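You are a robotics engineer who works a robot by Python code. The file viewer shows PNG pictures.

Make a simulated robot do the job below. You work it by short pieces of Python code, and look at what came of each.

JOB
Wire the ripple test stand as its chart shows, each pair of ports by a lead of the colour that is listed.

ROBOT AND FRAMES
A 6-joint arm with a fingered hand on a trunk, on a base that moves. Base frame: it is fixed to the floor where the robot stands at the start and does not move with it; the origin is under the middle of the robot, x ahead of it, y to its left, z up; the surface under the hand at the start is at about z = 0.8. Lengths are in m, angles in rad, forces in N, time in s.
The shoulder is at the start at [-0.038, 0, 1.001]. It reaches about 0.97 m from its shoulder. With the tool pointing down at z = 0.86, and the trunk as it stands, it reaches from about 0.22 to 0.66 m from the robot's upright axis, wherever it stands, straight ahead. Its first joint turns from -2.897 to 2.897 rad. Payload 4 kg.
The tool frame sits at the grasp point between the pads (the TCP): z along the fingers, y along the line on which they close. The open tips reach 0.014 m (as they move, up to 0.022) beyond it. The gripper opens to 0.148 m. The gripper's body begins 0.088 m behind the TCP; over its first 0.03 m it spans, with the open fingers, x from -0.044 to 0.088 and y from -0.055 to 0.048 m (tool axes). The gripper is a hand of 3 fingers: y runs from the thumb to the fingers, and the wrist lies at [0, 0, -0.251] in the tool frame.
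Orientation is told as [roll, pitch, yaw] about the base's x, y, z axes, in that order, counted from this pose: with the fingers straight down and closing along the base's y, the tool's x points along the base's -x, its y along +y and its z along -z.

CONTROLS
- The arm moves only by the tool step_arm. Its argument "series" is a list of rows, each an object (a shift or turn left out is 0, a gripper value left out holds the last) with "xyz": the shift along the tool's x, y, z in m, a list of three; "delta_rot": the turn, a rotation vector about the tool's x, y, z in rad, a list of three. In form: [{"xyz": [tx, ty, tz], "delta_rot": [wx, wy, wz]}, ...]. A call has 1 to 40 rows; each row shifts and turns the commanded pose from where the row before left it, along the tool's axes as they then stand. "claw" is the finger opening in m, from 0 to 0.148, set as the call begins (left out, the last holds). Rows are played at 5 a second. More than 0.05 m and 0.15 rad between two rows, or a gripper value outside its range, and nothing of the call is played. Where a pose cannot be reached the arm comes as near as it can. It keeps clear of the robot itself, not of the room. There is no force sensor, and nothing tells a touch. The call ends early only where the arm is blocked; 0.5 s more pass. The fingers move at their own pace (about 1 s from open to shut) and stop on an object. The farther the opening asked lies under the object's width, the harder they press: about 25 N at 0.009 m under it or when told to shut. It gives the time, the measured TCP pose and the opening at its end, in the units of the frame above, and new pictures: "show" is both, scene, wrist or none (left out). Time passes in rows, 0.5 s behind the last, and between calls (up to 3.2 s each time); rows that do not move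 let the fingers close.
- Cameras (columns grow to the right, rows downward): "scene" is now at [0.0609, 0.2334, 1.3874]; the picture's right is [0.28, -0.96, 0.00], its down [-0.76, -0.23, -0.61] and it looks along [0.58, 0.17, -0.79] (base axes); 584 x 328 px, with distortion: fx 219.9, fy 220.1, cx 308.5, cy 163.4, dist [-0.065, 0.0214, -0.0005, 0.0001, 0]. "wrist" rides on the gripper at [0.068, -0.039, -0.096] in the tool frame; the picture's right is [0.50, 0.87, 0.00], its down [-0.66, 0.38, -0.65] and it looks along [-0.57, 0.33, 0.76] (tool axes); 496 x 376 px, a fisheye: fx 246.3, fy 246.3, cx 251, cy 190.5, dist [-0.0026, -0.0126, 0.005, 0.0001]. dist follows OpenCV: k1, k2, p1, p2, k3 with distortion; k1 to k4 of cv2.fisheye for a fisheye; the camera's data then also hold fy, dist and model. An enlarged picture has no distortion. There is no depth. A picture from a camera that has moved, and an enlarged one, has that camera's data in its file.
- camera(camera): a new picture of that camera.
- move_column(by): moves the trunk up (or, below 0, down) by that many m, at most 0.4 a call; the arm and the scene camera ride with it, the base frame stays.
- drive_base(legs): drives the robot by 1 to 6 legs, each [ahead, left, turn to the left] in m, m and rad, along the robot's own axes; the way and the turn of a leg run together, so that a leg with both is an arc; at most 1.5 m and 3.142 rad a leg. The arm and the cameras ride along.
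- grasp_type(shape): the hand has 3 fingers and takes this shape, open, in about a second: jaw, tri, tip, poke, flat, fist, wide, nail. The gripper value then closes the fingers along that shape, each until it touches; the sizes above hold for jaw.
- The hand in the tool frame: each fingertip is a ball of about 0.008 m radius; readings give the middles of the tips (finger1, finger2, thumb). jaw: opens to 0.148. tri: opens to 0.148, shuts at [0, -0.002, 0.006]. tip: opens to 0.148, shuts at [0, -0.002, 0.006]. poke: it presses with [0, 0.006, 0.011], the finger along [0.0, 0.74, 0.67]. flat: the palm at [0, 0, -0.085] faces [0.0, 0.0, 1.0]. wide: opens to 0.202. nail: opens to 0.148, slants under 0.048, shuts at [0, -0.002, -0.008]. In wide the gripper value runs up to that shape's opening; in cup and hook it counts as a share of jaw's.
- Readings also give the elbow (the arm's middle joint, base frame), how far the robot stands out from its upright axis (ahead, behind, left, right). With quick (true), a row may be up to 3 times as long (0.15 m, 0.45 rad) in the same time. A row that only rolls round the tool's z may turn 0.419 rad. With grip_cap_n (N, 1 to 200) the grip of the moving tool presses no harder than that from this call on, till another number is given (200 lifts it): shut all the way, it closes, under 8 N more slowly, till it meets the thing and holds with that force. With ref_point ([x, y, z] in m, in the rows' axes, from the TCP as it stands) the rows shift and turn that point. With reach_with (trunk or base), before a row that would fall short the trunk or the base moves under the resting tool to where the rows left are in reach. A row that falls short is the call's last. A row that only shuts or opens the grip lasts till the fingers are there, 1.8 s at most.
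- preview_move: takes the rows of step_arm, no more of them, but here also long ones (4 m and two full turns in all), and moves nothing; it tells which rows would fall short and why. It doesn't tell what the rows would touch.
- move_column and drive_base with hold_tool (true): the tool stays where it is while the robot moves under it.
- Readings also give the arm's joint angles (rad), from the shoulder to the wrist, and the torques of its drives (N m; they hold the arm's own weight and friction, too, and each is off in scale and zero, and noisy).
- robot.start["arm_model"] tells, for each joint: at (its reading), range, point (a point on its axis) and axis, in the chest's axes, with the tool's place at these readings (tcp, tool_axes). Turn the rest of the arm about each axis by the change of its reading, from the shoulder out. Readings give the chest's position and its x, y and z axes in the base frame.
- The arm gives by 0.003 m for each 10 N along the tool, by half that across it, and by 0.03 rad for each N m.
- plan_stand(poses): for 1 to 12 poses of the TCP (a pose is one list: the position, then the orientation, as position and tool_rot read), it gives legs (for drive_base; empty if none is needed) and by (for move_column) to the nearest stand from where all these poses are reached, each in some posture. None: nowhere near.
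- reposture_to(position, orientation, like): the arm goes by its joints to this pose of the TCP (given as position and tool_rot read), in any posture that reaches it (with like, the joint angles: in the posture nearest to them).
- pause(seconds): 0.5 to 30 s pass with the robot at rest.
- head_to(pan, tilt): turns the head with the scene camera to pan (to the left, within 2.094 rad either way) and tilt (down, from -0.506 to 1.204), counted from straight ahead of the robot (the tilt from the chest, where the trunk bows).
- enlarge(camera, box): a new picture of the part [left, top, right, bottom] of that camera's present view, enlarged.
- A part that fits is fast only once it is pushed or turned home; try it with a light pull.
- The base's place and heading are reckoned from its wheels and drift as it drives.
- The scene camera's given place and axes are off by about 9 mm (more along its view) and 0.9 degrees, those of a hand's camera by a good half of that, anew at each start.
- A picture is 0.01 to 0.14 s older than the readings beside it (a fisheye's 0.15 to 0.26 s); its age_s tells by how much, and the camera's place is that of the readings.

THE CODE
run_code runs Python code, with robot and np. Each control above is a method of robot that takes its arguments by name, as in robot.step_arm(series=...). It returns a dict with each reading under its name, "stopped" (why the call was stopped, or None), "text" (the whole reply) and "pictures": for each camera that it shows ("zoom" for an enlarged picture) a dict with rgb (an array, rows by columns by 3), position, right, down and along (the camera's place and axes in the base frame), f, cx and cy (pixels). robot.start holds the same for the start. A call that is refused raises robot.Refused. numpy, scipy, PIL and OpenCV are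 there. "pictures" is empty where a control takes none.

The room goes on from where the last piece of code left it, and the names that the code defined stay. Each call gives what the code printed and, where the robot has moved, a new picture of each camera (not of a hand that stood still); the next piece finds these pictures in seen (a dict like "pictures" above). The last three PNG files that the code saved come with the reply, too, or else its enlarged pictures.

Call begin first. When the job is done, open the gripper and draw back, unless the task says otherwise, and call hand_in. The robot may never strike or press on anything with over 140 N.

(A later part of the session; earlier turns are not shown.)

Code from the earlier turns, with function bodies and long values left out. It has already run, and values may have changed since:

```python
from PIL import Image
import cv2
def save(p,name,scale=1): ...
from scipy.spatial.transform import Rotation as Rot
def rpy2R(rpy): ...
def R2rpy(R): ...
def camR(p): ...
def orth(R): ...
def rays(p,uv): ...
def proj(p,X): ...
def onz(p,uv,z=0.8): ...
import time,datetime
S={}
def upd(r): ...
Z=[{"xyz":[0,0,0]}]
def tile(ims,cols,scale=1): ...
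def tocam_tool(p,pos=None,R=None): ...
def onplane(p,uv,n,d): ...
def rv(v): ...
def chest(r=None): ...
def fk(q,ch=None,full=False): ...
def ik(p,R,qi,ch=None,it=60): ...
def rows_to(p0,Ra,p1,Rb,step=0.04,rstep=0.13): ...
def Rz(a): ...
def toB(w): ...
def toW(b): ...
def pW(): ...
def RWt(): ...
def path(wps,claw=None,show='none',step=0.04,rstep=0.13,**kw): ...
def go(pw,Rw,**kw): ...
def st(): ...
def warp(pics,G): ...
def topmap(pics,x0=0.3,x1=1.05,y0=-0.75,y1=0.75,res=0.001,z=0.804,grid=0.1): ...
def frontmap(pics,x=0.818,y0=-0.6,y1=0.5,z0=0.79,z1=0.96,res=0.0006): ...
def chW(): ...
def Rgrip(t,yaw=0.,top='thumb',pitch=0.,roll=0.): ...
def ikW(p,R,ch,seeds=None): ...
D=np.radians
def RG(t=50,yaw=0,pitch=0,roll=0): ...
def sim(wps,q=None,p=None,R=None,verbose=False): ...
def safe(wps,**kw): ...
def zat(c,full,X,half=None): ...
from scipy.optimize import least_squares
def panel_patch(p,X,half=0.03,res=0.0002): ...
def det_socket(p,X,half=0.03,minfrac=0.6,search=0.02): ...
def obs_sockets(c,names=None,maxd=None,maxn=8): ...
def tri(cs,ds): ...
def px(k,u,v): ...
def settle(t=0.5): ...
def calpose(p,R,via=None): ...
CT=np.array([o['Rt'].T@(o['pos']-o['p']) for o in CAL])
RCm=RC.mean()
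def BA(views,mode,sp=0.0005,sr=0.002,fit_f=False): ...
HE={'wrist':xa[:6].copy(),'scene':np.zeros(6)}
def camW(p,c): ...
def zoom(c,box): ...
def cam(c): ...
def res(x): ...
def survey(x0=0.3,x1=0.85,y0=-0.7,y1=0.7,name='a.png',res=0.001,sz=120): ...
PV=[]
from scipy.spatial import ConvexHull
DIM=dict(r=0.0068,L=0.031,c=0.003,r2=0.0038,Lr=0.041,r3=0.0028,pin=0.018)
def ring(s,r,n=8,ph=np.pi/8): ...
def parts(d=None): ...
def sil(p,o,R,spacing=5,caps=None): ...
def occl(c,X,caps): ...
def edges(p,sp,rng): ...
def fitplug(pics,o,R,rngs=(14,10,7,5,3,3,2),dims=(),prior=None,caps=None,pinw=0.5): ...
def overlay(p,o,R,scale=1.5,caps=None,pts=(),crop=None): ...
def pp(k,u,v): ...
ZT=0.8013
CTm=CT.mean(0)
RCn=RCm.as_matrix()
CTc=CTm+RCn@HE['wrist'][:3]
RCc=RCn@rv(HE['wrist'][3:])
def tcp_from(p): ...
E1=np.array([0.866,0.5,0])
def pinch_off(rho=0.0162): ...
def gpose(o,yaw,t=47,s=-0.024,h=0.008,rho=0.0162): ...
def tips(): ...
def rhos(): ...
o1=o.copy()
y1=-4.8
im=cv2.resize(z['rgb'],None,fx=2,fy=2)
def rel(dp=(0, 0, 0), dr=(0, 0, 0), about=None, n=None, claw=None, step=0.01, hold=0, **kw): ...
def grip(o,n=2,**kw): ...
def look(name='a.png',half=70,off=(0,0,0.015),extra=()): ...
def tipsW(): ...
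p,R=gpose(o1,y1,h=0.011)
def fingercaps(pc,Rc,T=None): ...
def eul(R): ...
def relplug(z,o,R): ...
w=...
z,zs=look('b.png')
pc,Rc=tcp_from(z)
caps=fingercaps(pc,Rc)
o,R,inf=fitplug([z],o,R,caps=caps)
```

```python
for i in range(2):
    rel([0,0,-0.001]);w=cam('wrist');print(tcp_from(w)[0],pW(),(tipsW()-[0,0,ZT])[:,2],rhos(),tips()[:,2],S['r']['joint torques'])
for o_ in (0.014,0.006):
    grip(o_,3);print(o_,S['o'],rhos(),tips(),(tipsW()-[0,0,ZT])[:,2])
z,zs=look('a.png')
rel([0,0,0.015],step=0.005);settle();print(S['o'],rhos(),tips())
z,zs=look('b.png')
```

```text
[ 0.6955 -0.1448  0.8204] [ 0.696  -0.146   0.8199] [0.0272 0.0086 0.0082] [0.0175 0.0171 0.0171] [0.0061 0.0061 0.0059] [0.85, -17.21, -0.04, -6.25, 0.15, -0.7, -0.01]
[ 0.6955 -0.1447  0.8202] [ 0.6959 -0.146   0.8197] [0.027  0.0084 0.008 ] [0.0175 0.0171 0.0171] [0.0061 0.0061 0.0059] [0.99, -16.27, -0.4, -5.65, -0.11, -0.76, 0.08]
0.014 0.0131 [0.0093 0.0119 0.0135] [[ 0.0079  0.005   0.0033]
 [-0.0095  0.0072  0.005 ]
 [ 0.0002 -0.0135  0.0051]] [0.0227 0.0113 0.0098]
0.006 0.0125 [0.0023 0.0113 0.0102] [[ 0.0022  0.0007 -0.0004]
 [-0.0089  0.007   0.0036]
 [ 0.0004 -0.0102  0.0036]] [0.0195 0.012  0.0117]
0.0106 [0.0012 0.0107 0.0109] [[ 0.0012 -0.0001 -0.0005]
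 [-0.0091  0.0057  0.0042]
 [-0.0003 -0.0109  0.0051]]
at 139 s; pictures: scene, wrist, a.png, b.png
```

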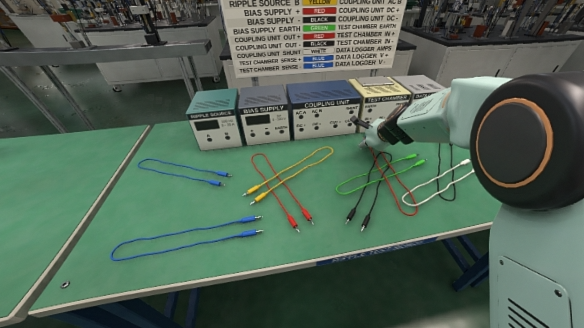

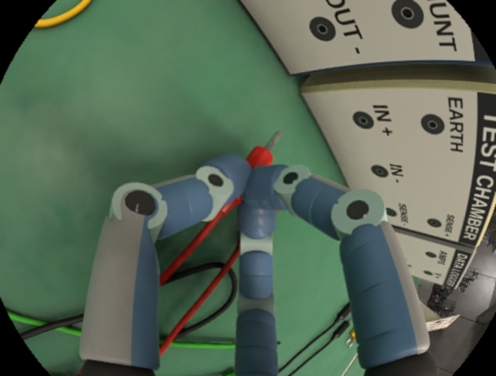

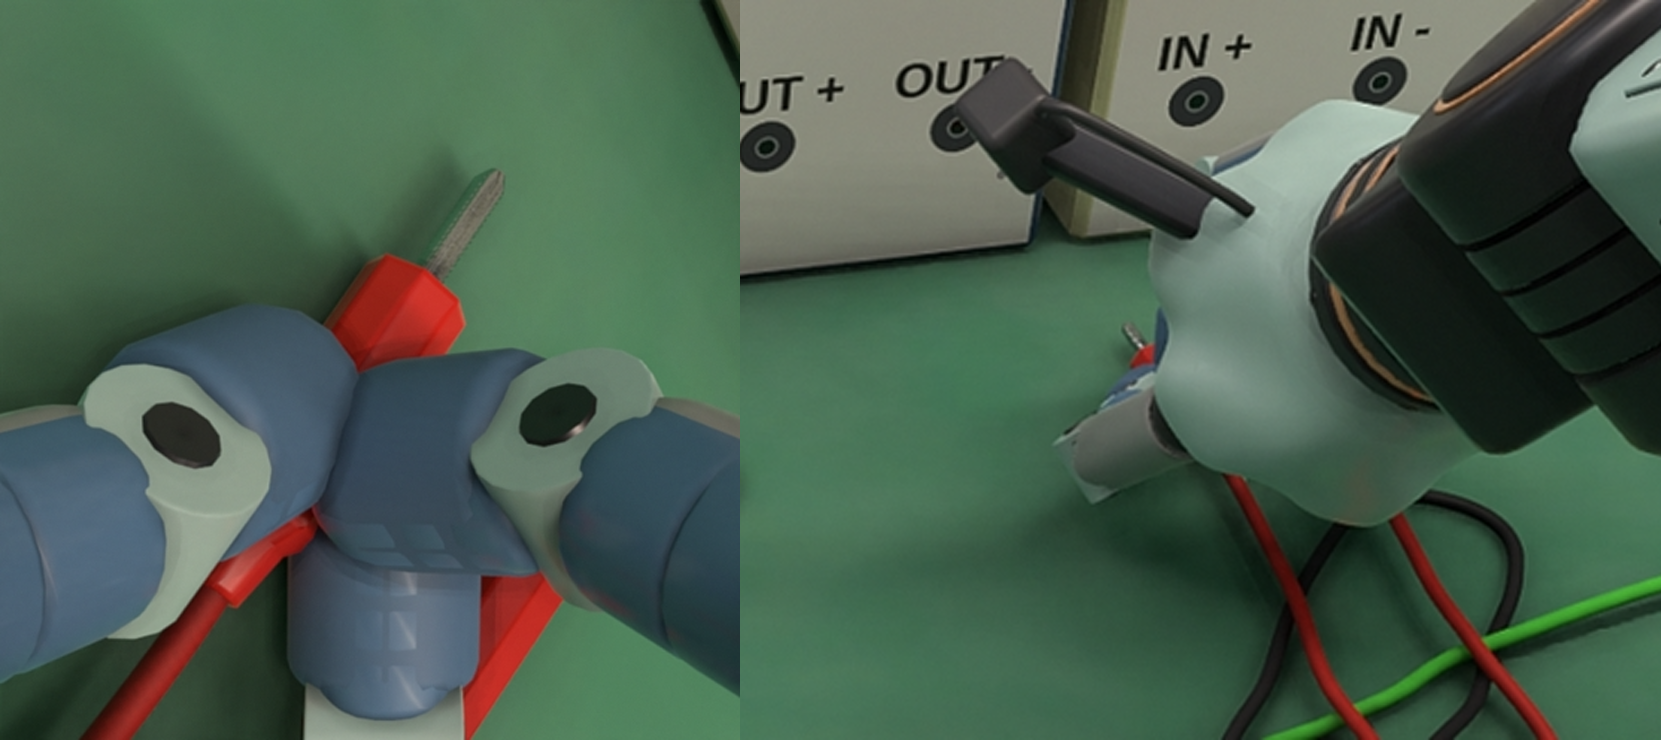

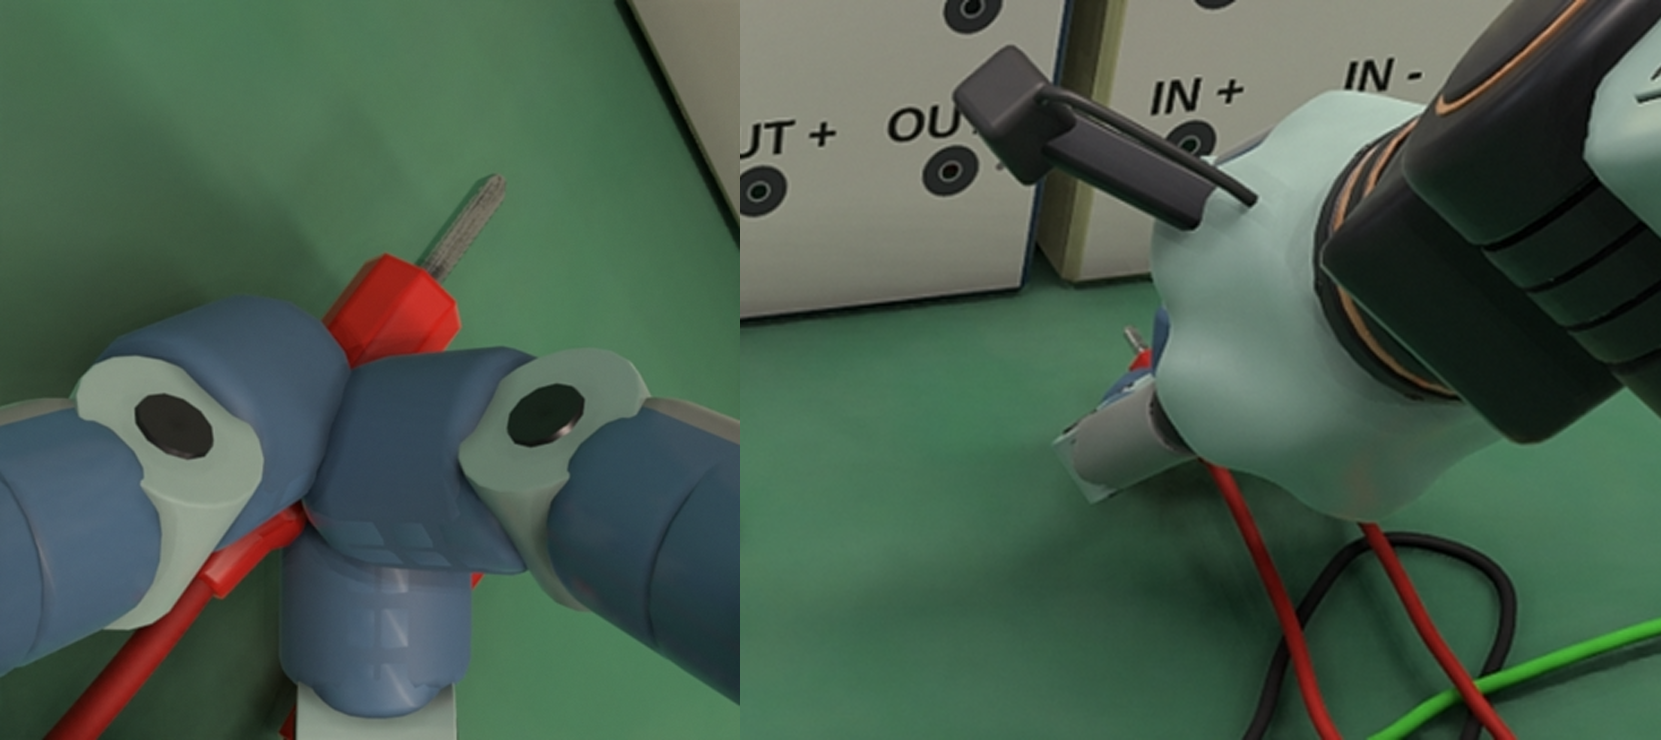

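```python
rel([0.0,0.02,0.03],step=0.01);settle();print(S['o'],rhos(),tips());st()
w=cam('wrist');pc,Rc=tcp_from(w)
z=zat('wrist',w,pc+Rc@np.array([0.002,0,0.022]),42)
z2=zat('wrist',w,pc+Rc@np.array([0,0,0.012]),64)
save(tile([z,z2],2),'a.png',1.8)
print({k:v for k,v in z.items() if k not in('rgb','g')})
```

```text
0.0074 [0.0035 0.0097 0.0105] [[ 0.0034  0.001   0.002 ]
 [-0.0094  0.0025  0.0041]
 [-0.0002 -0.0105  0.0043]]
W [ 0.6939 -0.1266  0.8637] q [0.218 0.288 0.    1.581 0.497 0.243 0.529] o 0.0074 err [0.0017 0.0035]
{'position': array([ 0.6603, -0.0557,  0.9515]), 'right': array([ 0.5464, -0.5455,  0.6355]), 'down': array([-0.7894, -0.5889,  0.1733]), 'along': array([ 0.2797, -0.5963, -0.7524]), 'f': 1396.7, 'cx': 214.8, 'cy': 422.4, 'age_s': 0.223}
at 141 s; pictures: scene, wrist, a.png
```

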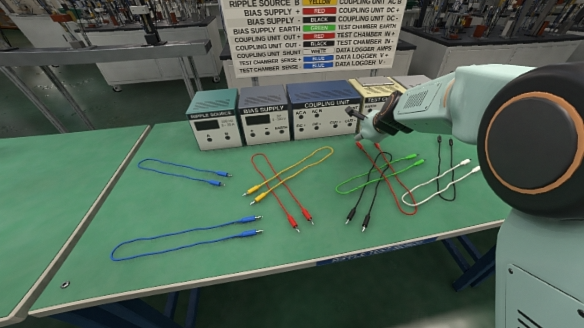

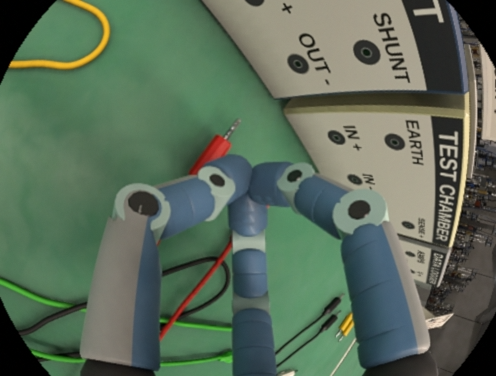

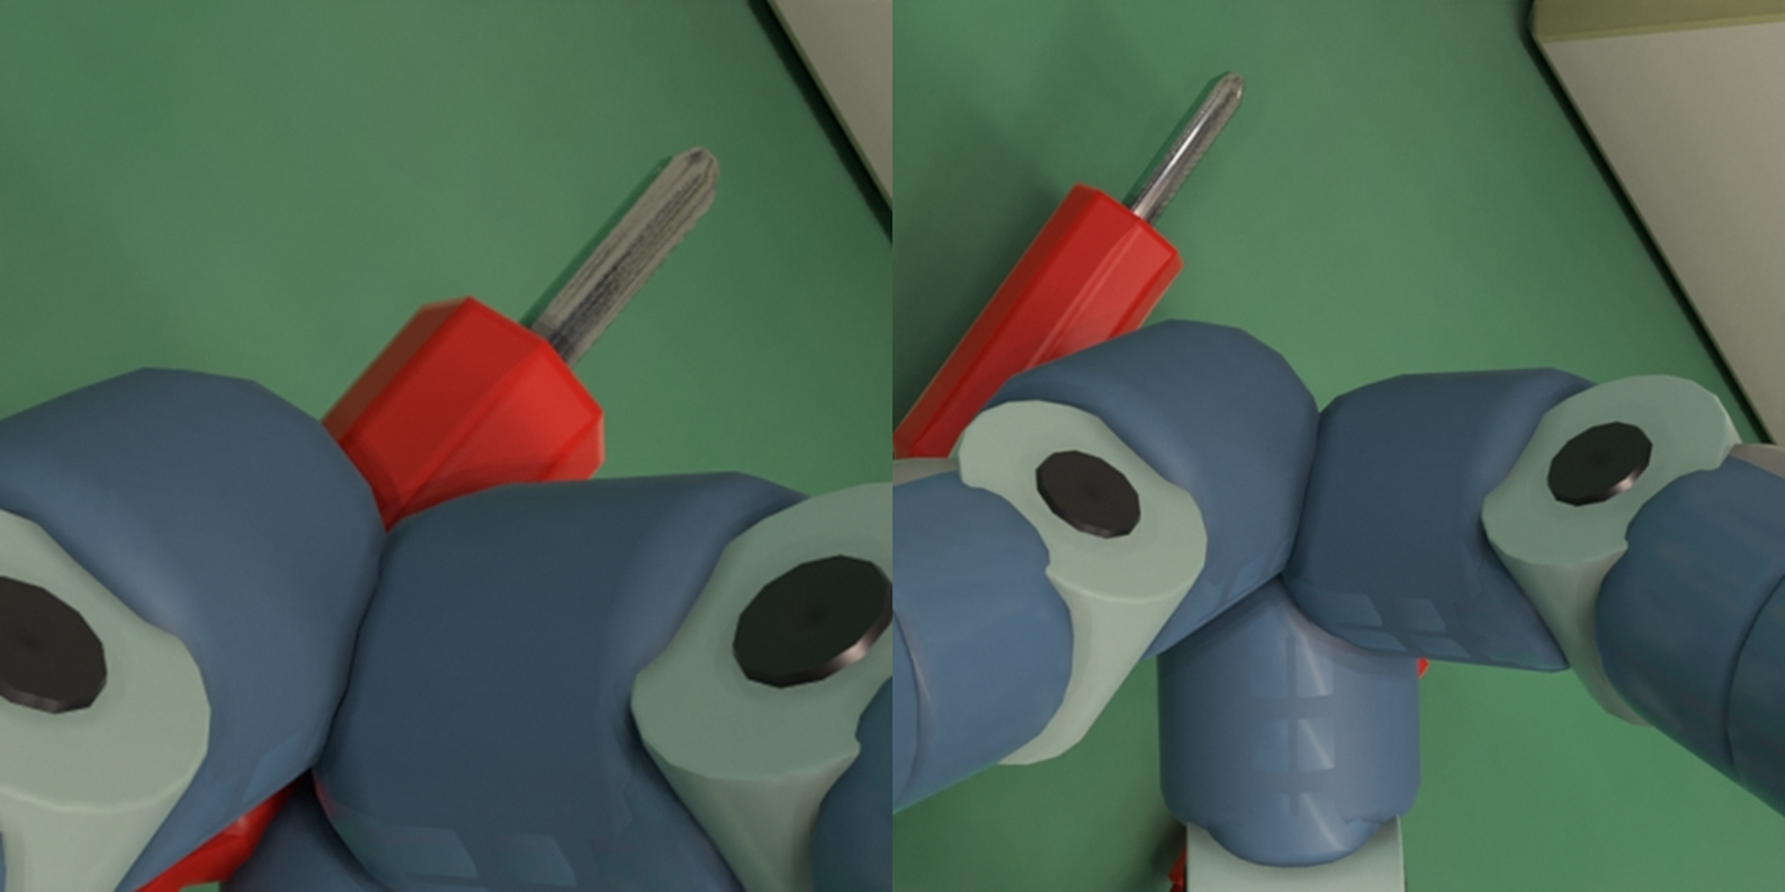

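```python
import glob,os
grip(0.03)
fs=sorted(glob.glob('*_zoom.png'));print(fs[-14:])
im=Image.open(fs[-1]);print(im.info)
```

```text
[]
Traceback (most recent call last):
  File "code33", line 5, in <module>
    im=Image.open(fs[-1]);print(im.info)
                  ~~^^^^
IndexError: list index out of range
at 142 s; pictures: scene, wrist
```

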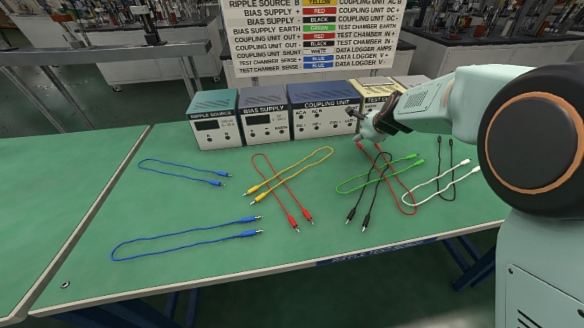

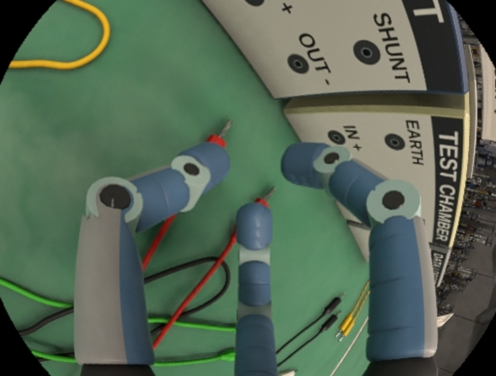

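```python
zheld=z
DIM.update(tc=0.0022,tr=0.0009,rp=0.002)
def parts(d=None):
    d=d or DIM
    return [np.r_[ring(0,d['r']),ring(-d['L'],d['r']),ring(-d['L']-d['c'],d['r2'])],
            np.r_[ring(-d['L']-d['c'],d['r2']),ring(-d['Lr'],d['r3'])],
            np.r_[ring(0,d['rp'],16),ring(d['pin']-d['tc'],d['rp'],16),ring(d['pin'],d['tr'],16)]]
def occlv(c,X,caps):
    d=X-c;L=np.linalg.norm(d,axis=1);d=d/L[:,None];C,rad=caps
    t=d@(C-c).T;dist2=((C-c)**2).sum(1)[None]-t**2
    return ((dist2<rad**2)&(t<L[:,None]+0.002)).any(1)
def sil(p,o,R,spacing=5,caps=None,inner=False,xmax=None):
    PT=parts();UV=[proj(p,P@R.T+o) for P in PT];H=[ConvexHull(u) for u in UV];out=[]
    h,w=p['rgb'].shape[:2];cl=R.T@(p['position']-o)
    def add(k,a,b,kind,sp):
        e=UV[k][b]-UV[k][a];L=np.linalg.norm(e)
        if L<(0.8 if kind=='tip' else 3): return
        nrm=np.array([e[1],-e[0]])/L;m=max(1,int(L/sp));t=(np.arange(m)+0.5)/m
        u=UV[k][a]+t[:,None]*e;ok=(u[:,0]>6)&(u[:,0]<w-7)&(u[:,1]>6)&(u[:,1]<h-7)
        if kind!='in':
            for j in range(3):
                if j!=k: ok&=(u@H[j].equations[:,:2].T+H[j].equations[:,2]).max(1)>2.5
        X=(PT[k][a]*(1-t[:,None])+PT[k][b]*t[:,None])@R.T+o
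        if caps is not None: ok&=~occlv(p['position'],X,caps)
        if xmax is not None: ok&=X[:,0]<xmax
        for i in np.nonzero(ok)[0]: out.append((k,a,b,t[i],u[i],nrm,kind))
    for k in range(3):
        vs=H[k].vertices
        for a,b in zip(vs,np.roll(vs,-1)):
            if k==2 and a>=16 and b>=16: add(k,a,b,'tip',2.5)
            else: add(k,a,b,('body','rel','pin')[k],spacing)
    if inner:
        an=np.pi/4*(np.arange(8)+1);N=np.c_[np.zeros(8),np.cos(an),np.sin(an)]
        vis=((cl-N*0.006)*N).sum(1)/np.linalg.norm(cl[1:])
        for i in range(8):
            if vis[i]>0.25 and vis[i-1]>0.25: add(0,i,i+8,'in',spacing*1.5)
    return out
def fitplug(pics,o,R,rngs=(14,10,7,5,3,3,2),dims=(),prior=None,caps=None,pinw=0.5,shift=0,xmax=None,wts=None):
    o=np.array(o,float);R=R.copy();nd=len(dims);SH=np.zeros((len(pics),2))
    WT=dict(body=1,rel=0.7,pin=pinw,tip=1.5);WT['in']=0.6
    if wts: WT.update(wts)
    for rng in rngs:
        data=[]
        for ip,p in enumerate(pics):
            sc=min(1.3,max(0.35,p['f']/np.linalg.norm(o-p['position'])/7000))
            q=dict(p);q['cx']=p['cx']+SH[ip,0];q['cy']=p['cy']+SH[ip,1]
            sp=sil(q,o,R,5*max(sc,0.6),caps,inner=(rng<=4 and sc>0.6),xmax=xmax)
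            if len(sp)<5: continue
            r_=max(1.5,round(2*rng*sc)/2)
            E,N,wt=edges(p,sp,r_);kind=np.array([s[6] for s in sp])
            for kk,rr_ in (('tip',max(r_,round(8*sc))),('in',max(r_,4))):
                m=kind==kk
                if m.any(): E[m],N[m],wt[m]=edges(p,[s for s,b in zip(sp,m) if b],rr_)
            wt=wt*np.array([WT[k] for k in kind]);
            if rng>5: wt[kind=='pin']*=0.5
            off=np.cumsum([0]+[len(x) for x in parts()])
            data.append((p,np.array([off[s[0]]+s[1] for s in sp]),np.array([off[s[0]]+s[2] for s in sp]),np.array([s[3] for s in sp]),E,N,wt,ip,kind))
        wa=np.concatenate([d[6] for d in data]);npx=len(wa);kinds=np.concatenate([d[8] for d in data])
        fs=np.where(kinds=='tip',max(2.5,rng/3),max(0.6,rng/4))
        def raw(x):
            d=dict(DIM)
            for i,k in enumerate(dims): d[k]=DIM[k]+x[6+i]
            Rn=R@rv(x[3:6]);on=o+x[:3];Vt=np.concatenate(parts(d))@Rn.T+on;out=[]
            sh=SH+(x[6+nd:].reshape(-1,2) if shift else 0)
            for p,a,b,t,E,N,wt,ip,kd in data:
                uv=proj(p,Vt)+sh[ip];u=uv[a]*(1-t[:,None])+uv[b]*t[:,None];out.append(((u-E)*N).sum(1))
            return np.concatenate(out),on,Rn,sh
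        def res(x):
            r,on,Rn,sh=raw(x)
            out=[wa*np.sign(r)*fs*np.sqrt(np.log1p((r/fs)**2)),x[:3]/0.01,x[3:6]/0.3,x[6:6+nd]/0.003]
            if shift: out.append((sh/np.array([shift*p['f']/np.linalg.norm(o-p['position']) for p in pics])[:,None]).ravel())
            if prior: out.append(prior(on,Rn))
            return np.concatenate(out)
        ns=2*len(pics) if shift else 0
        f=least_squares(res,np.zeros(6+nd+ns),x_scale=np.r_[[0.001]*3,[0.03]*3,[0.001]*nd,[5]*ns],max_nfev=12)
        rr,o,R,SH=raw(f.x)
        for i,k in enumerate(dims): DIM[k]+=f.x[6+i]
    good=(np.abs(rr)<1.2)&(wa>0.1)
    inf={k:(int((kinds==k).sum()),round(float(good[kinds==k].mean()),2)) for k in set(kinds.tolist())};inf['score']=round(float(good.mean()),3)
    if shift: inf['sh']=SH
    return o,R,inf
def overlay(p,o,R,scale=1.5,caps=None,pts=(),sh=(0,0),xmax=None):
    im=cv2.resize(p['rgb'],None,fx=scale,fy=scale,interpolation=cv2.INTER_CUBIC)
    for s in sil(p,o,R,5,caps,True,xmax): cv2.circle(im,tuple(np.round((s[4]+sh+0.5)*scale-0.5).astype(int).tolist()),1,(255,0,255),-1)
    for X in pts: cv2.drawMarker(im,tuple(np.round((proj(p,X)[0]+0.5)*scale-0.5).astype(int).tolist()),(0,255,255),0,9,1)
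    return im
o,R,inf=fitplug(PV,o1,Rz(D(y1)),dims=('r','L','c','r2','r3','pin','tc','tr','Lr'),shift=0.0006);print(o,eul(R),inf,{k:round(v,5) for k,v in DIM.items()})
ims=[overlay(p,o,R,1.3,sh=inf['sh'][i]) for i,p in enumerate(PV)]
for p in PV:
    a,b,i_=fitplug([p],o1+[0.001,0.001,0.001],Rz(D(y1+2)));print(a,eul(b),i_)
save(tile(ims,3),'a.png')
```

```text
[ 0.7186 -0.1475  0.8061] [-3.3656  0.4218 -4.8493] {'body': (330, 1.0), 'tip': (21, 0.86), 'rel': (76, 0.92), 'in': (179, 0.33), 'pin': (148, 0.67), 'score': 0.763, 'sh': array([[ 2.4649,  1.9658],
       [-4.9253,  0.5525],
       [-4.2916,  0.0416]])} {'r': np.float64(0.00653), 'L': np.float64(0.03018), 'c': np.float64(0.00279), 'r2': np.float64(0.00403), 'Lr': np.float64(0.04014), 'r3': np.float64(0.00297), 'pin': np.float64(0.01811), 'tc': np.float64(0.02597), 'tr': np.float64(0.00085), 'rp': 0.002}
[ 0.7188 -0.1481  0.8061] [-1.6469  0.1943 -4.8073] {'body': (106, 1.0), 'tip': (8, 0.88), 'rel': (27, 0.81), 'in': (83, 0.48), 'pin': (34, 0.65), 'score': 0.764}
[ 0.7178 -0.1472  0.8056] [-3.5029  1.6134 -5.2916] {'body': (114, 1.0), 'tip': (7, 0.71), 'rel': (26, 1.0), 'in': (63, 0.49), 'pin': (53, 0.74), 'score': 0.817}
[ 0.7188 -0.1465  0.8034] [ 2.6914  8.5565 -4.857 ] {'body': (114, 1.0), 'tip': (6, 0.83), 'rel': (25, 0.96), 'in': (64, 0.56), 'pin': (61, 0.79), 'score': 0.841}
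at 142 s; pictures: a.png
```

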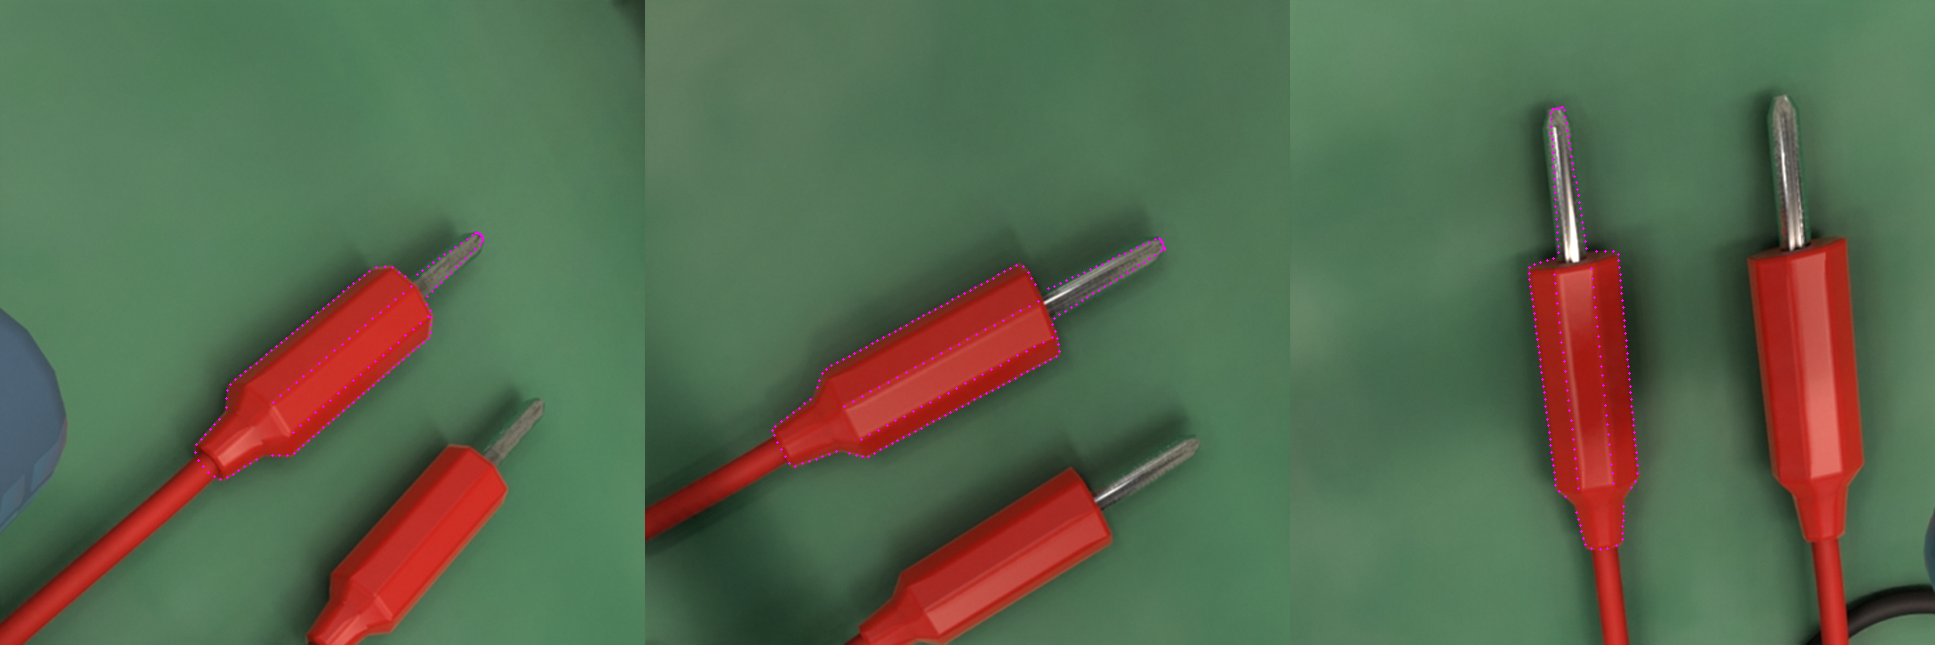

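```python
DIM.update(r=0.00653,L=0.0301,c=0.003,r2=0.004,Lr=0.0401,r3=0.003,pin=0.018,tc=0.0025,tr=0.001)
ZT=0.8005;ZP=ZT+0.006
Th=np.array([[ 0.0012,-0.0001,-0.0005],[-0.0091,0.0057,0.0042],[-0.0003,-0.0109,0.0051]])
pc,Rc=tcp_from(zheld);caps=fingercaps(pc,Rc,Th)
def multi(z,o0,R0_,caps,rolls=(-15,0,15),pitches=(-12,0,12),tipuv=None,**kw):
    best=None
    for ro in rolls:
        for pi in pitches:
            R=R0_@rv([0,D(pi),0])@rv([D(ro),0,0]);o=np.array(o0,float)
            try: o,R,inf=fitplug([z],o,R,caps=caps,**kw)
            except Exception as e: continue
            if best is None or inf['score']>best[2]['score']: best=(o,R,inf)
    return best
# initial guess from the front-face centre pixel
d=rays(zheld,(np.array([515,385])+.5)/1.8-.5)[0]
lat=Rc@np.cross(E1,[0,0,1.]);t_=((pc-zheld['position'])@lat)/(d@lat);o0=zheld['position']+t_*d
o,R,inf=multi(zheld,o0,Rz(D(-5)),caps);print(o,eul(R),inf);print((pc+Th@Rc.T-o)@R)
save(overlay(zheld,o,R,1.6,caps),'a.png')
```

```text
[ 0.721  -0.1314  0.8456] [-14.2004  -5.1748  -3.5415] {'body': (21, 0.95), 'pin': (34, 0.79), 'in': (21, 0.57), 'tip': (25, 0.72), 'score': 0.762}
[[-0.0245 -0.0018  0.0221]
 [-0.0261 -0.0098  0.0124]
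 [-0.0255  0.0087  0.0159]]
at 142 s; pictures: a.png
```

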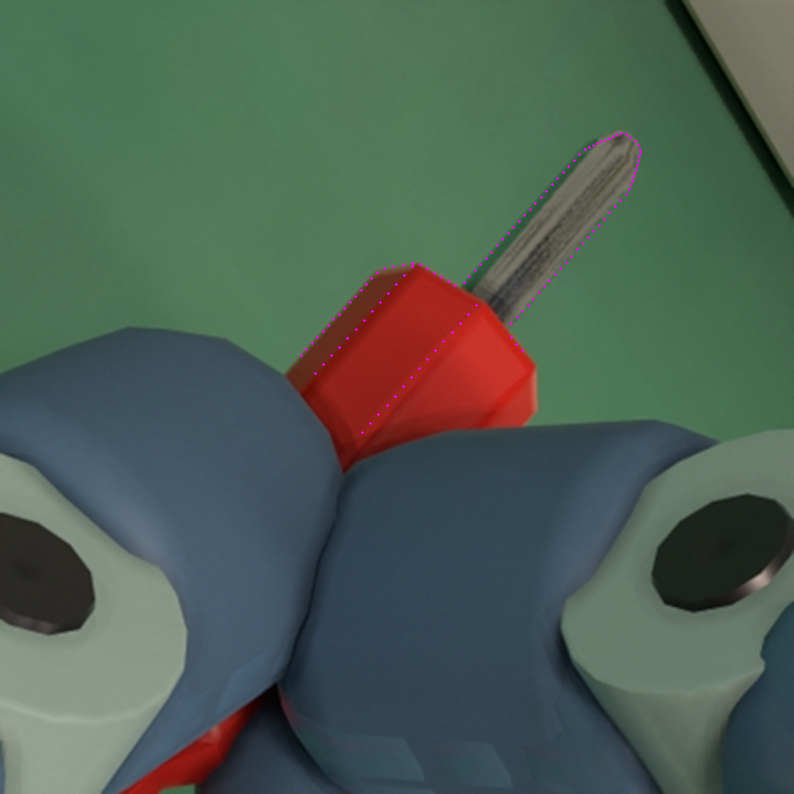

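```python
def gradim(p):
    if 'gx' not in p:
        g=cv2.GaussianBlur(cv2.cvtColor(p['rgb'],cv2.COLOR_RGB2LAB).astype(np.float32)*np.array([0.7,1.3,1.3],np.float32),(0,0),1.6)
        p['gx']=cv2.Sobel(g,-1,1,0)/8;p['gy']=cv2.Sobel(g,-1,0,1)/8
    return p['gx'],p['gy']
def coarse(p,o,Rs,rad=0.01,caps=None,plane=None,xmax=None):
    gx,gy=gradim(p);h,w=gx.shape[:2];best=(-1,)
    ppm=p['f']/np.linalg.norm(o-p['position']);n=int(rad*ppm/2);s=np.arange(-n,n+1)*2
    if n>30: s=np.round(np.linspace(-2*n,2*n,61)).astype(int)
    for R,oo in Rs:
        sp=[x for x in sil(p,oo,R,max(3,ppm*0.0012),caps,xmax=xmax)]
        if len(sp)<8: continue
        sc=np.zeros((len(s),len(s)))
        for x in sp:
            u=np.round(x[4]).astype(int);I=np.clip(u[1]+s,0,h-1)[:,None];J=np.clip(u[0]+s,0,w-1)[None,:]
            a=np.linalg.norm(gx[I,J]*x[5][0]+gy[I,J]*x[5][1],axis=2);b=np.linalg.norm(gx[I,J]*x[5][1]-gy[I,J]*x[5][0],axis=2)
            sc+=np.minimum(np.maximum(a-b,0),5)*(0.5 if x[6] in('pin','tip') else 1)
        sc/=len(sp);sc*=1-0.15*(s[:,None]**2+s[None,:]**2)/max(1,s.max()**2)
        i,j=np.unravel_index(sc.argmax(),sc.shape)
        if sc[i,j]>best[0]: best=(sc[i,j],R,oo,np.array([s[j],s[i]]))
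    sc,R,oo,sh=best;d=rays(p,proj(p,oo)[0]+sh)[0]
    nrm=np.array([0,0,1.]) if plane is None else plane
    return p['position']+d*((oo-p['position'])@nrm)/(d@nrm),R,sc
def tableprior(o,R): return np.array([(o[2]-ZP)/0.0002,R[2,0]/0.01,R[2,1]/0.02])
def yawof(R): return np.degrees(np.arctan2(R[1,0],R[0,0]))
def find_plug(o0,yaw0,c='wrist',rad=0.01,dy=12,pic=None):
    o0=np.array([o0[0],o0[1],ZP]);mid=o0-0.012*Rz(D(yaw0))[:,0];caps=None
    if pic is None:
        w=cam(c);dist=np.linalg.norm(mid-w['position'])
        z=zat(c,w,mid,max(45,246*(0.03+rad)/dist) if c=='wrist' else None)
    else: z=pic
    if c=='wrist': caps=fingercaps(*tcp_from(z))
    Rs=[(Rz(D(y)),mid+0.012*Rz(D(y))[:,0]) for y in yaw0+np.arange(-dy,dy+1,3)]
    o,R,sc=coarse(z,o0,Rs,rad,caps)
    o,R,inf=fitplug([z],o,R,rngs=(7,5,3,2),prior=tableprior,caps=caps);inf['c']=round(sc,2)
    S['ov']=overlay(z,o,R,1,caps);S['z']=z
    return o,yawof(R),inf
rel([-0.03,0,0.01],claw=0.07,step=0.02);settle()
w=cam('wrist');save(topmap([w],0.6,0.8,-0.25,-0.05,0.0004,ZP,0.05),'b.png')
t0=time.time();o,y,inf=find_plug([0.72,-0.13],-5,rad=0.015);print(o,y,inf,time.time()-t0);save(S['ov'],'a.png')
```

```text
[ 0.7216 -0.1205  0.8063] 5.836127461645984 {'body': (107, 1.0), 'tip': (16, 0.5), 'rel': (26, 0.81), 'in': (86, 0.41), 'pin': (30, 0.37), 'score': 0.687, 'c': np.float64(3.47)} 3.8254318237304688
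at 144 s; pictures: scene, wrist, b.png, a.png
```

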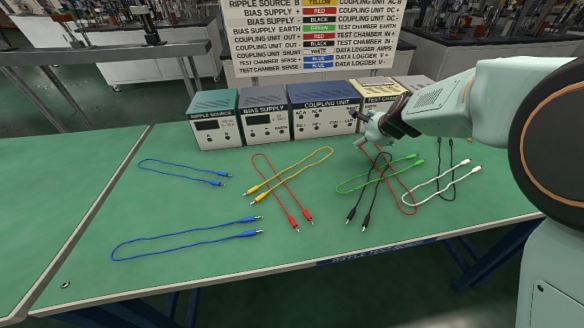

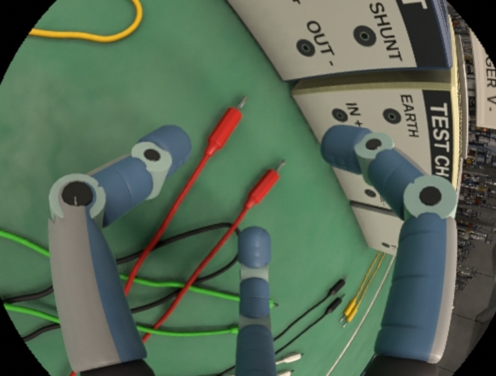

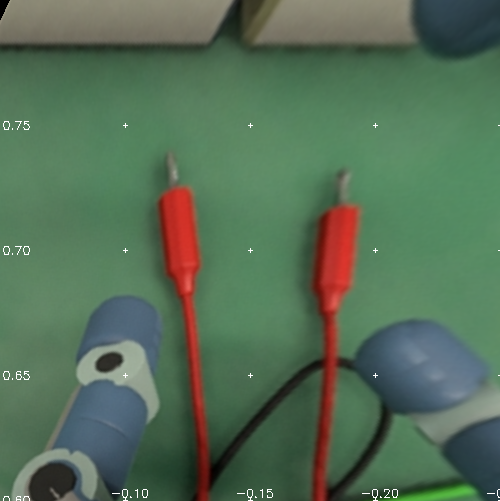

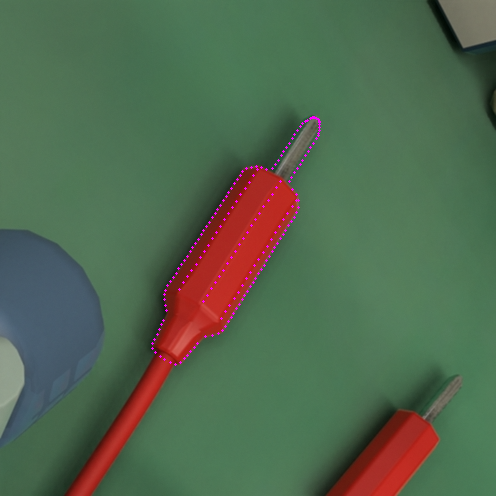

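```python
o1,y1=o.copy(),y
def meas():
    w=cam('wrist');pc,Rc=tcp_from(w);return (pc+pW())/2,Rc
def log(tag=''):
    pc,Rc=meas();T=pc+tips()@Rc.T
    print(tag,'z %.4f'%pc[2],'tiph',np.round(T[:,2]-ZT,4),'rho',rhos(),'tz',tips()[:,2],'o',S['o'],'tq',S['r']['joint torques'][1:4:2],S['r']['joint torques'][5],'tilt %.1f'%np.degrees(np.arccos(-Rc[2,2])))
p,R=gpose(o1,y1,t=45,h=0.03)
go(p,R,claw=0.024,step=0.015);settle()
p,R=gpose(o1,y1,t=45,h=0.0125)
go(p,R,step=0.006);settle();log('down')
o,y,inf=find_plug(o1,y1,rad=0.004,dy=3);print(o,y,inf,relplug(S['z'],o,Rz(D(y))))
grip(0.02);log('.02')
for i in range(7):
    rel([0,0,-0.001]);log(str(i))
z,zs=look('a.png')
```

```text
down z 0.8245 tiph [0.0332 0.0121 0.013 ] rho [0.0199 0.0203 0.0199] tz [0.0067 0.0064 0.0058] o 0.0233 tq [-18.36, -6.7] -0.55 tilt 44.7
[ 0.7216 -0.1219  0.8065] 5.780487652437765 {'body': (74, 0.86), 'tip': (18, 0.33), 'rel': (27, 0.81), 'in': (42, 0.0), 'pin': (29, 0.14), 'score': 0.505, 'c': np.float64(3.1)} [[-0.0032  0.0009  0.0275]
 [-0.025  -0.0163  0.0064]
 [-0.0249  0.0185  0.0074]]
.02 z 0.8245 tiph [0.0317 0.0146 0.0132] rho [0.0167 0.0173 0.0177] tz [0.0056 0.0053 0.0059] o 0.0188 tq [-18.23, -6.91] -0.57 tilt 44.7
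0 z 0.8232 tiph [0.0305 0.0133 0.0119] rho [0.0167 0.0173 0.0177] tz [0.0056 0.0053 0.0059] o 0.019 tq [-18.26, -6.87] -0.67 tilt 44.8
1 z 0.8224 tiph [0.0297 0.0125 0.0111] rho [0.0167 0.0173 0.0177] tz [0.0056 0.0053 0.0059] o 0.019 tq [-18.18, -6.57] -0.66 tilt 44.8
2 z 0.8214 tiph [0.0287 0.0115 0.0101] rho [0.0167 0.0173 0.0177] tz [0.0056 0.0053 0.0059] o 0.0187 tq [-18.29, -6.2] -0.5 tilt 44.9
3 z 0.8194 tiph [0.0267 0.0095 0.008 ] rho [0.0167 0.0173 0.0184] tz [0.0056 0.0053 0.006 ] o 0.0207 tq [-17.76, -6.62] -0.59 tilt 44.9
4 z 0.8197 tiph [0.027  0.0098 0.0094] rho [0.0167 0.0173 0.017 ] tz [0.0056 0.0053 0.0055] o 0.0198 tq [-17.35, -5.99] -0.44 tilt 44.8
5 z 0.8198 tiph [0.027  0.0098 0.0094] rho [0.0167 0.0173 0.017 ] tz [0.0056 0.0053 0.0055] o 0.0192 tq [-15.95, -5.26] -0.41 tilt 44.8
6 z 0.8199 tiph [0.0273 0.01   0.0089] rho [0.0167 0.0173 0.0171] tz [0.0056 0.0053 0.0064] o 0.0188 tq [-14.13, -4.67] -0.5 tilt 44.9
at 151 s; pictures: scene, wrist, a.png
```

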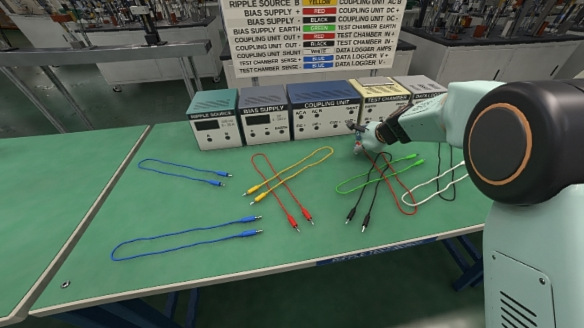

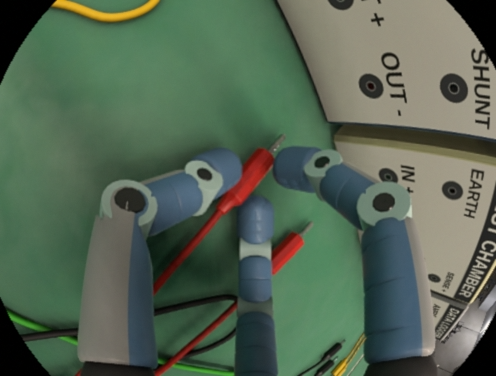

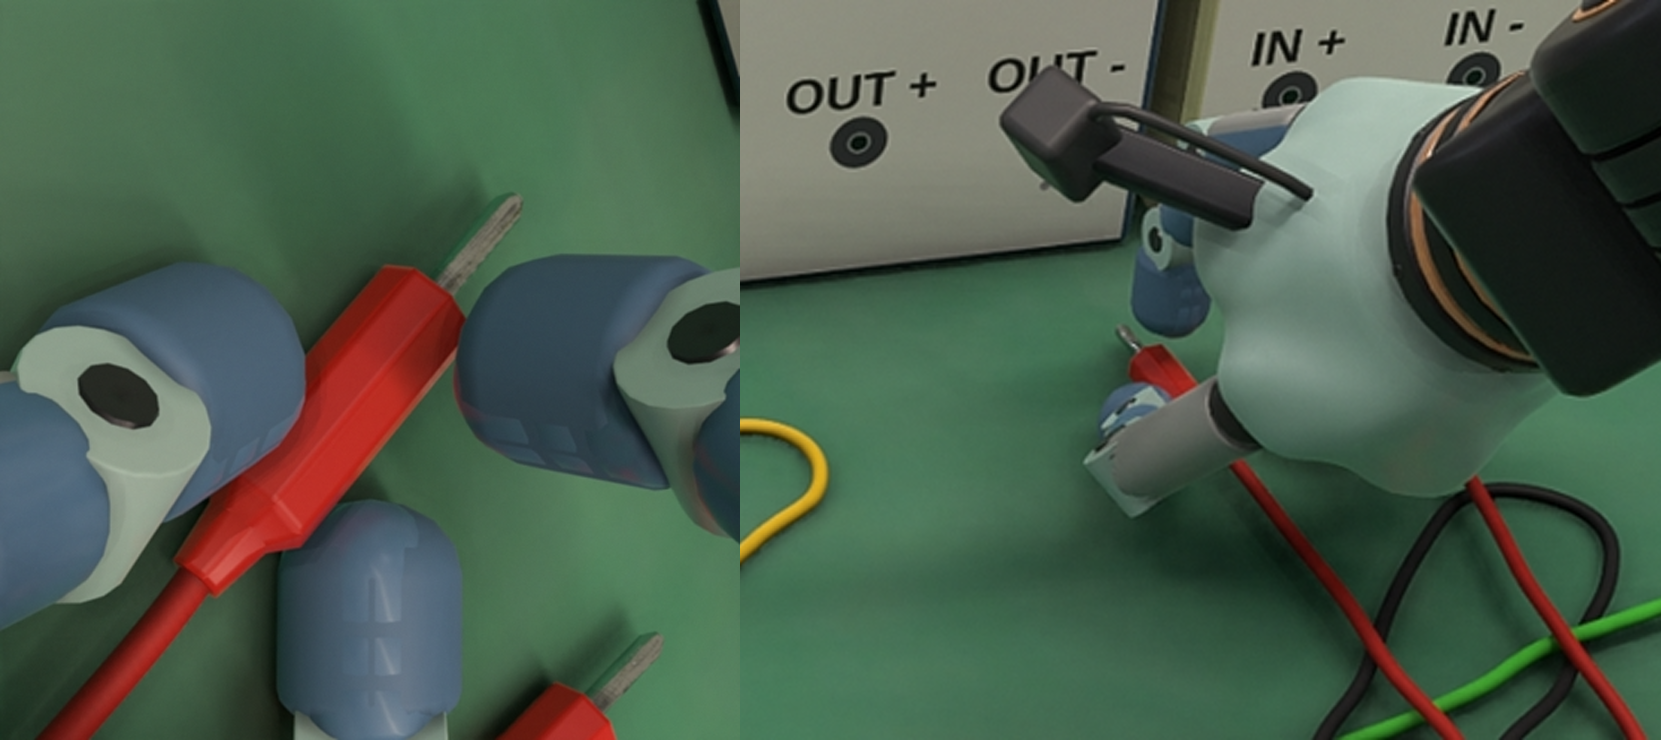

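```python
ims=[]
def wz(half=64,off=(0,0,0.012)):
    w=cam('wrist');pc,Rc=tcp_from(w);return zat('wrist',w,pc+Rc@np.array(off),half)
for o_,cap in ((0.015,4),(0.010,4),(0.0,4)):
    grip(o_,4,grip_cap_n=cap);log('%s %s'%(o_,cap));ims.append(wz())
rel([0,0,0.007],step=0.003);log('lift');ims.append(wz())
settle(3);log('wait');ims.append(wz())
settle(5);log('wait');ims.append(wz())
save(tile(ims,3),'a.png')
```

```text
0.015 4 z 0.8175 tiph [0.0235 0.0087 0.0096] rho [0.0115 0.0146 0.0144] tz [0.0023 0.0056 0.0038] o 0.0175 tq [-16.98, -5.51] -0.53 tilt 44.9
0.01 4 z 0.8175 tiph [0.0235 0.0087 0.0095] rho [0.0115 0.0146 0.0129] tz [0.0023 0.0056 0.0043] o 0.0176 tq [-16.83, -5.81] -0.42 tilt 44.9
0.0 4 z 0.8175 tiph [0.0235 0.0088 0.0091] rho [0.0115 0.0146 0.0141] tz [0.0023 0.0056 0.0044] o 0.0173 tq [-16.34, -5.67] -0.36 tilt 44.9
lift z 0.8232 tiph [0.0291 0.0144 0.014 ] rho [0.0132 0.0146 0.0156] tz [0.0041 0.0048 0.0047] o 0.0162 tq [-18.12, -6.99] -0.52 tilt 44.7
wait z 0.8230 tiph [0.028  0.0141 0.014 ] rho [0.0114 0.0141 0.0131] tz [0.0035 0.0045 0.0051] o 0.0149 tq [-18.42, -6.97] -0.56 tilt 44.7
wait z 0.8230 tiph [0.028  0.0134 0.0143] rho [0.0114 0.0141 0.0131] tz [0.0035 0.0064 0.0049] o 0.0136 tq [-18.63, -6.81] -0.61 tilt 44.7
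at 163 s; pictures: scene, wrist, a.png
```

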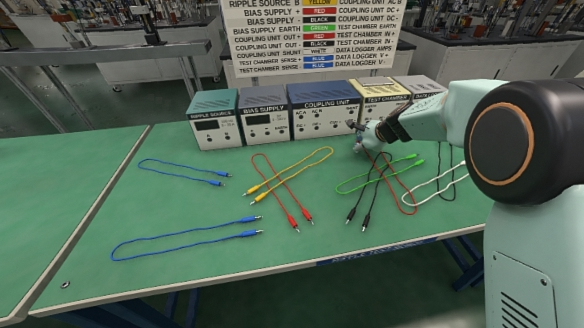

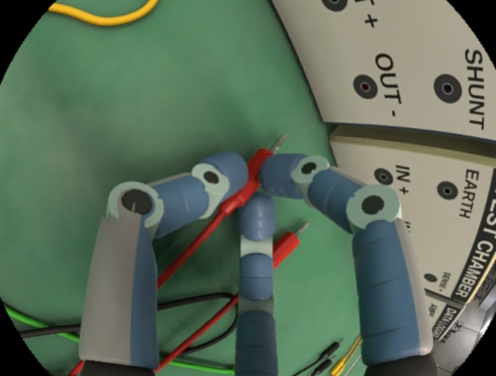

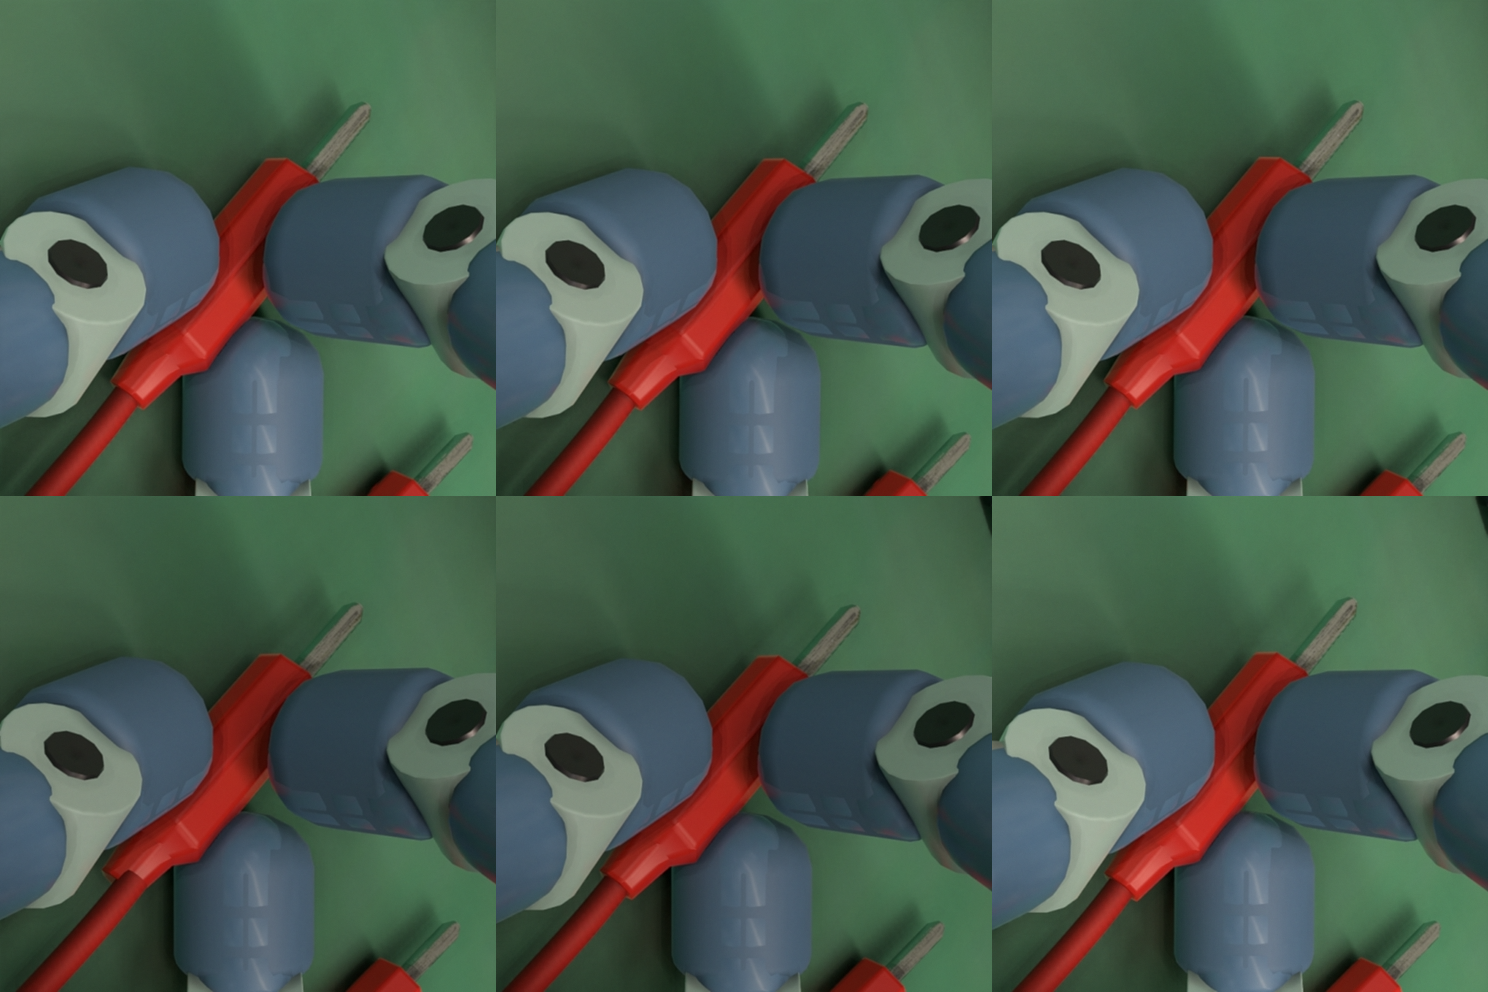

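```python
def inhand(z,o,R,**kw):
    pc,Rc=tcp_from(z);caps=fingercaps(pc,Rc);caps=(caps[0],caps[1]*0.9)
    o,R,inf=fitplug([z],o,R,caps=caps,**kw);return o,R,inf,caps
ims2=[ims[-1]]
for i in range(3):
    settle(5);log('wait');ims2.append(wz())
ov=[]
for z in [ims[2],ims[3],ims[4]]+ims2:
    pc,Rc=tcp_from(z);caps=fingercaps(pc,Rc)
    o0=pc+Rc@(RG(45,y1).T@(o1-gpose(o1,y1,45,h=0.0095)[0]))
    o,R,sc=coarse(z,o0,[(Rz(D(y1)),o0)],0.004,caps,plane=Rz(D(y1))[:,1])
    o,R,inf,caps=inhand(z,o,R,rngs=(7,5,3,3,2));print(Rc.T@(o-pc),eul(R),inf['score'],o[2]-ZT);ov.append(overlay(z,o,R,1,caps))
save(tile(ov[1:],3),'a.png')
```

```text
wait z 0.8230 tiph [0.0269 0.0134 0.0143] rho [0.01   0.0141 0.0131] tz [0.0037 0.0064 0.0049] o 0.0128 tq [-18.65, -6.76] -0.66 tilt 44.7
wait z 0.8230 tiph [0.0269 0.0133 0.0143] rho [0.01   0.0143 0.0131] tz [0.0037 0.0058 0.0049] o 0.0125 tq [-18.5, -6.83] -0.57 tilt 44.7
wait z 0.8230 tiph [0.0269 0.0133 0.0143] rho [0.01   0.0143 0.0131] tz [0.0037 0.0058 0.0049] o 0.0125 tq [-18.39, -7.24] -0.6 tilt 44.7
[0.0069 0.005  0.0232] [-0.3917  2.5516  4.2356] 0.357 0.007690322857651033
[0.0054 0.0046 0.0245] [-2.0271  4.1987  2.0375] 0.359 0.01012664783936601
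[0.0053 0.005  0.0246] [-1.7615  3.7708  2.1299] 0.357 0.009961767032404145
[0.006  0.0049 0.0247] [-0.3935  3.79    4.0256] 0.396 0.010308962729471571
[0.0059 0.0045 0.0247] [0.8366 4.4461 3.5607] 0.433 0.010040653636314567
[0.0062 0.0042 0.0246] [0.2085 4.2646 4.0462] 0.441 0.010196279865596347
[0.0062 0.0041 0.0246] [0.6743 4.4457 4.0355] 0.452 0.010229295766186364
at 178 s; pictures: scene, wrist, a.png
```

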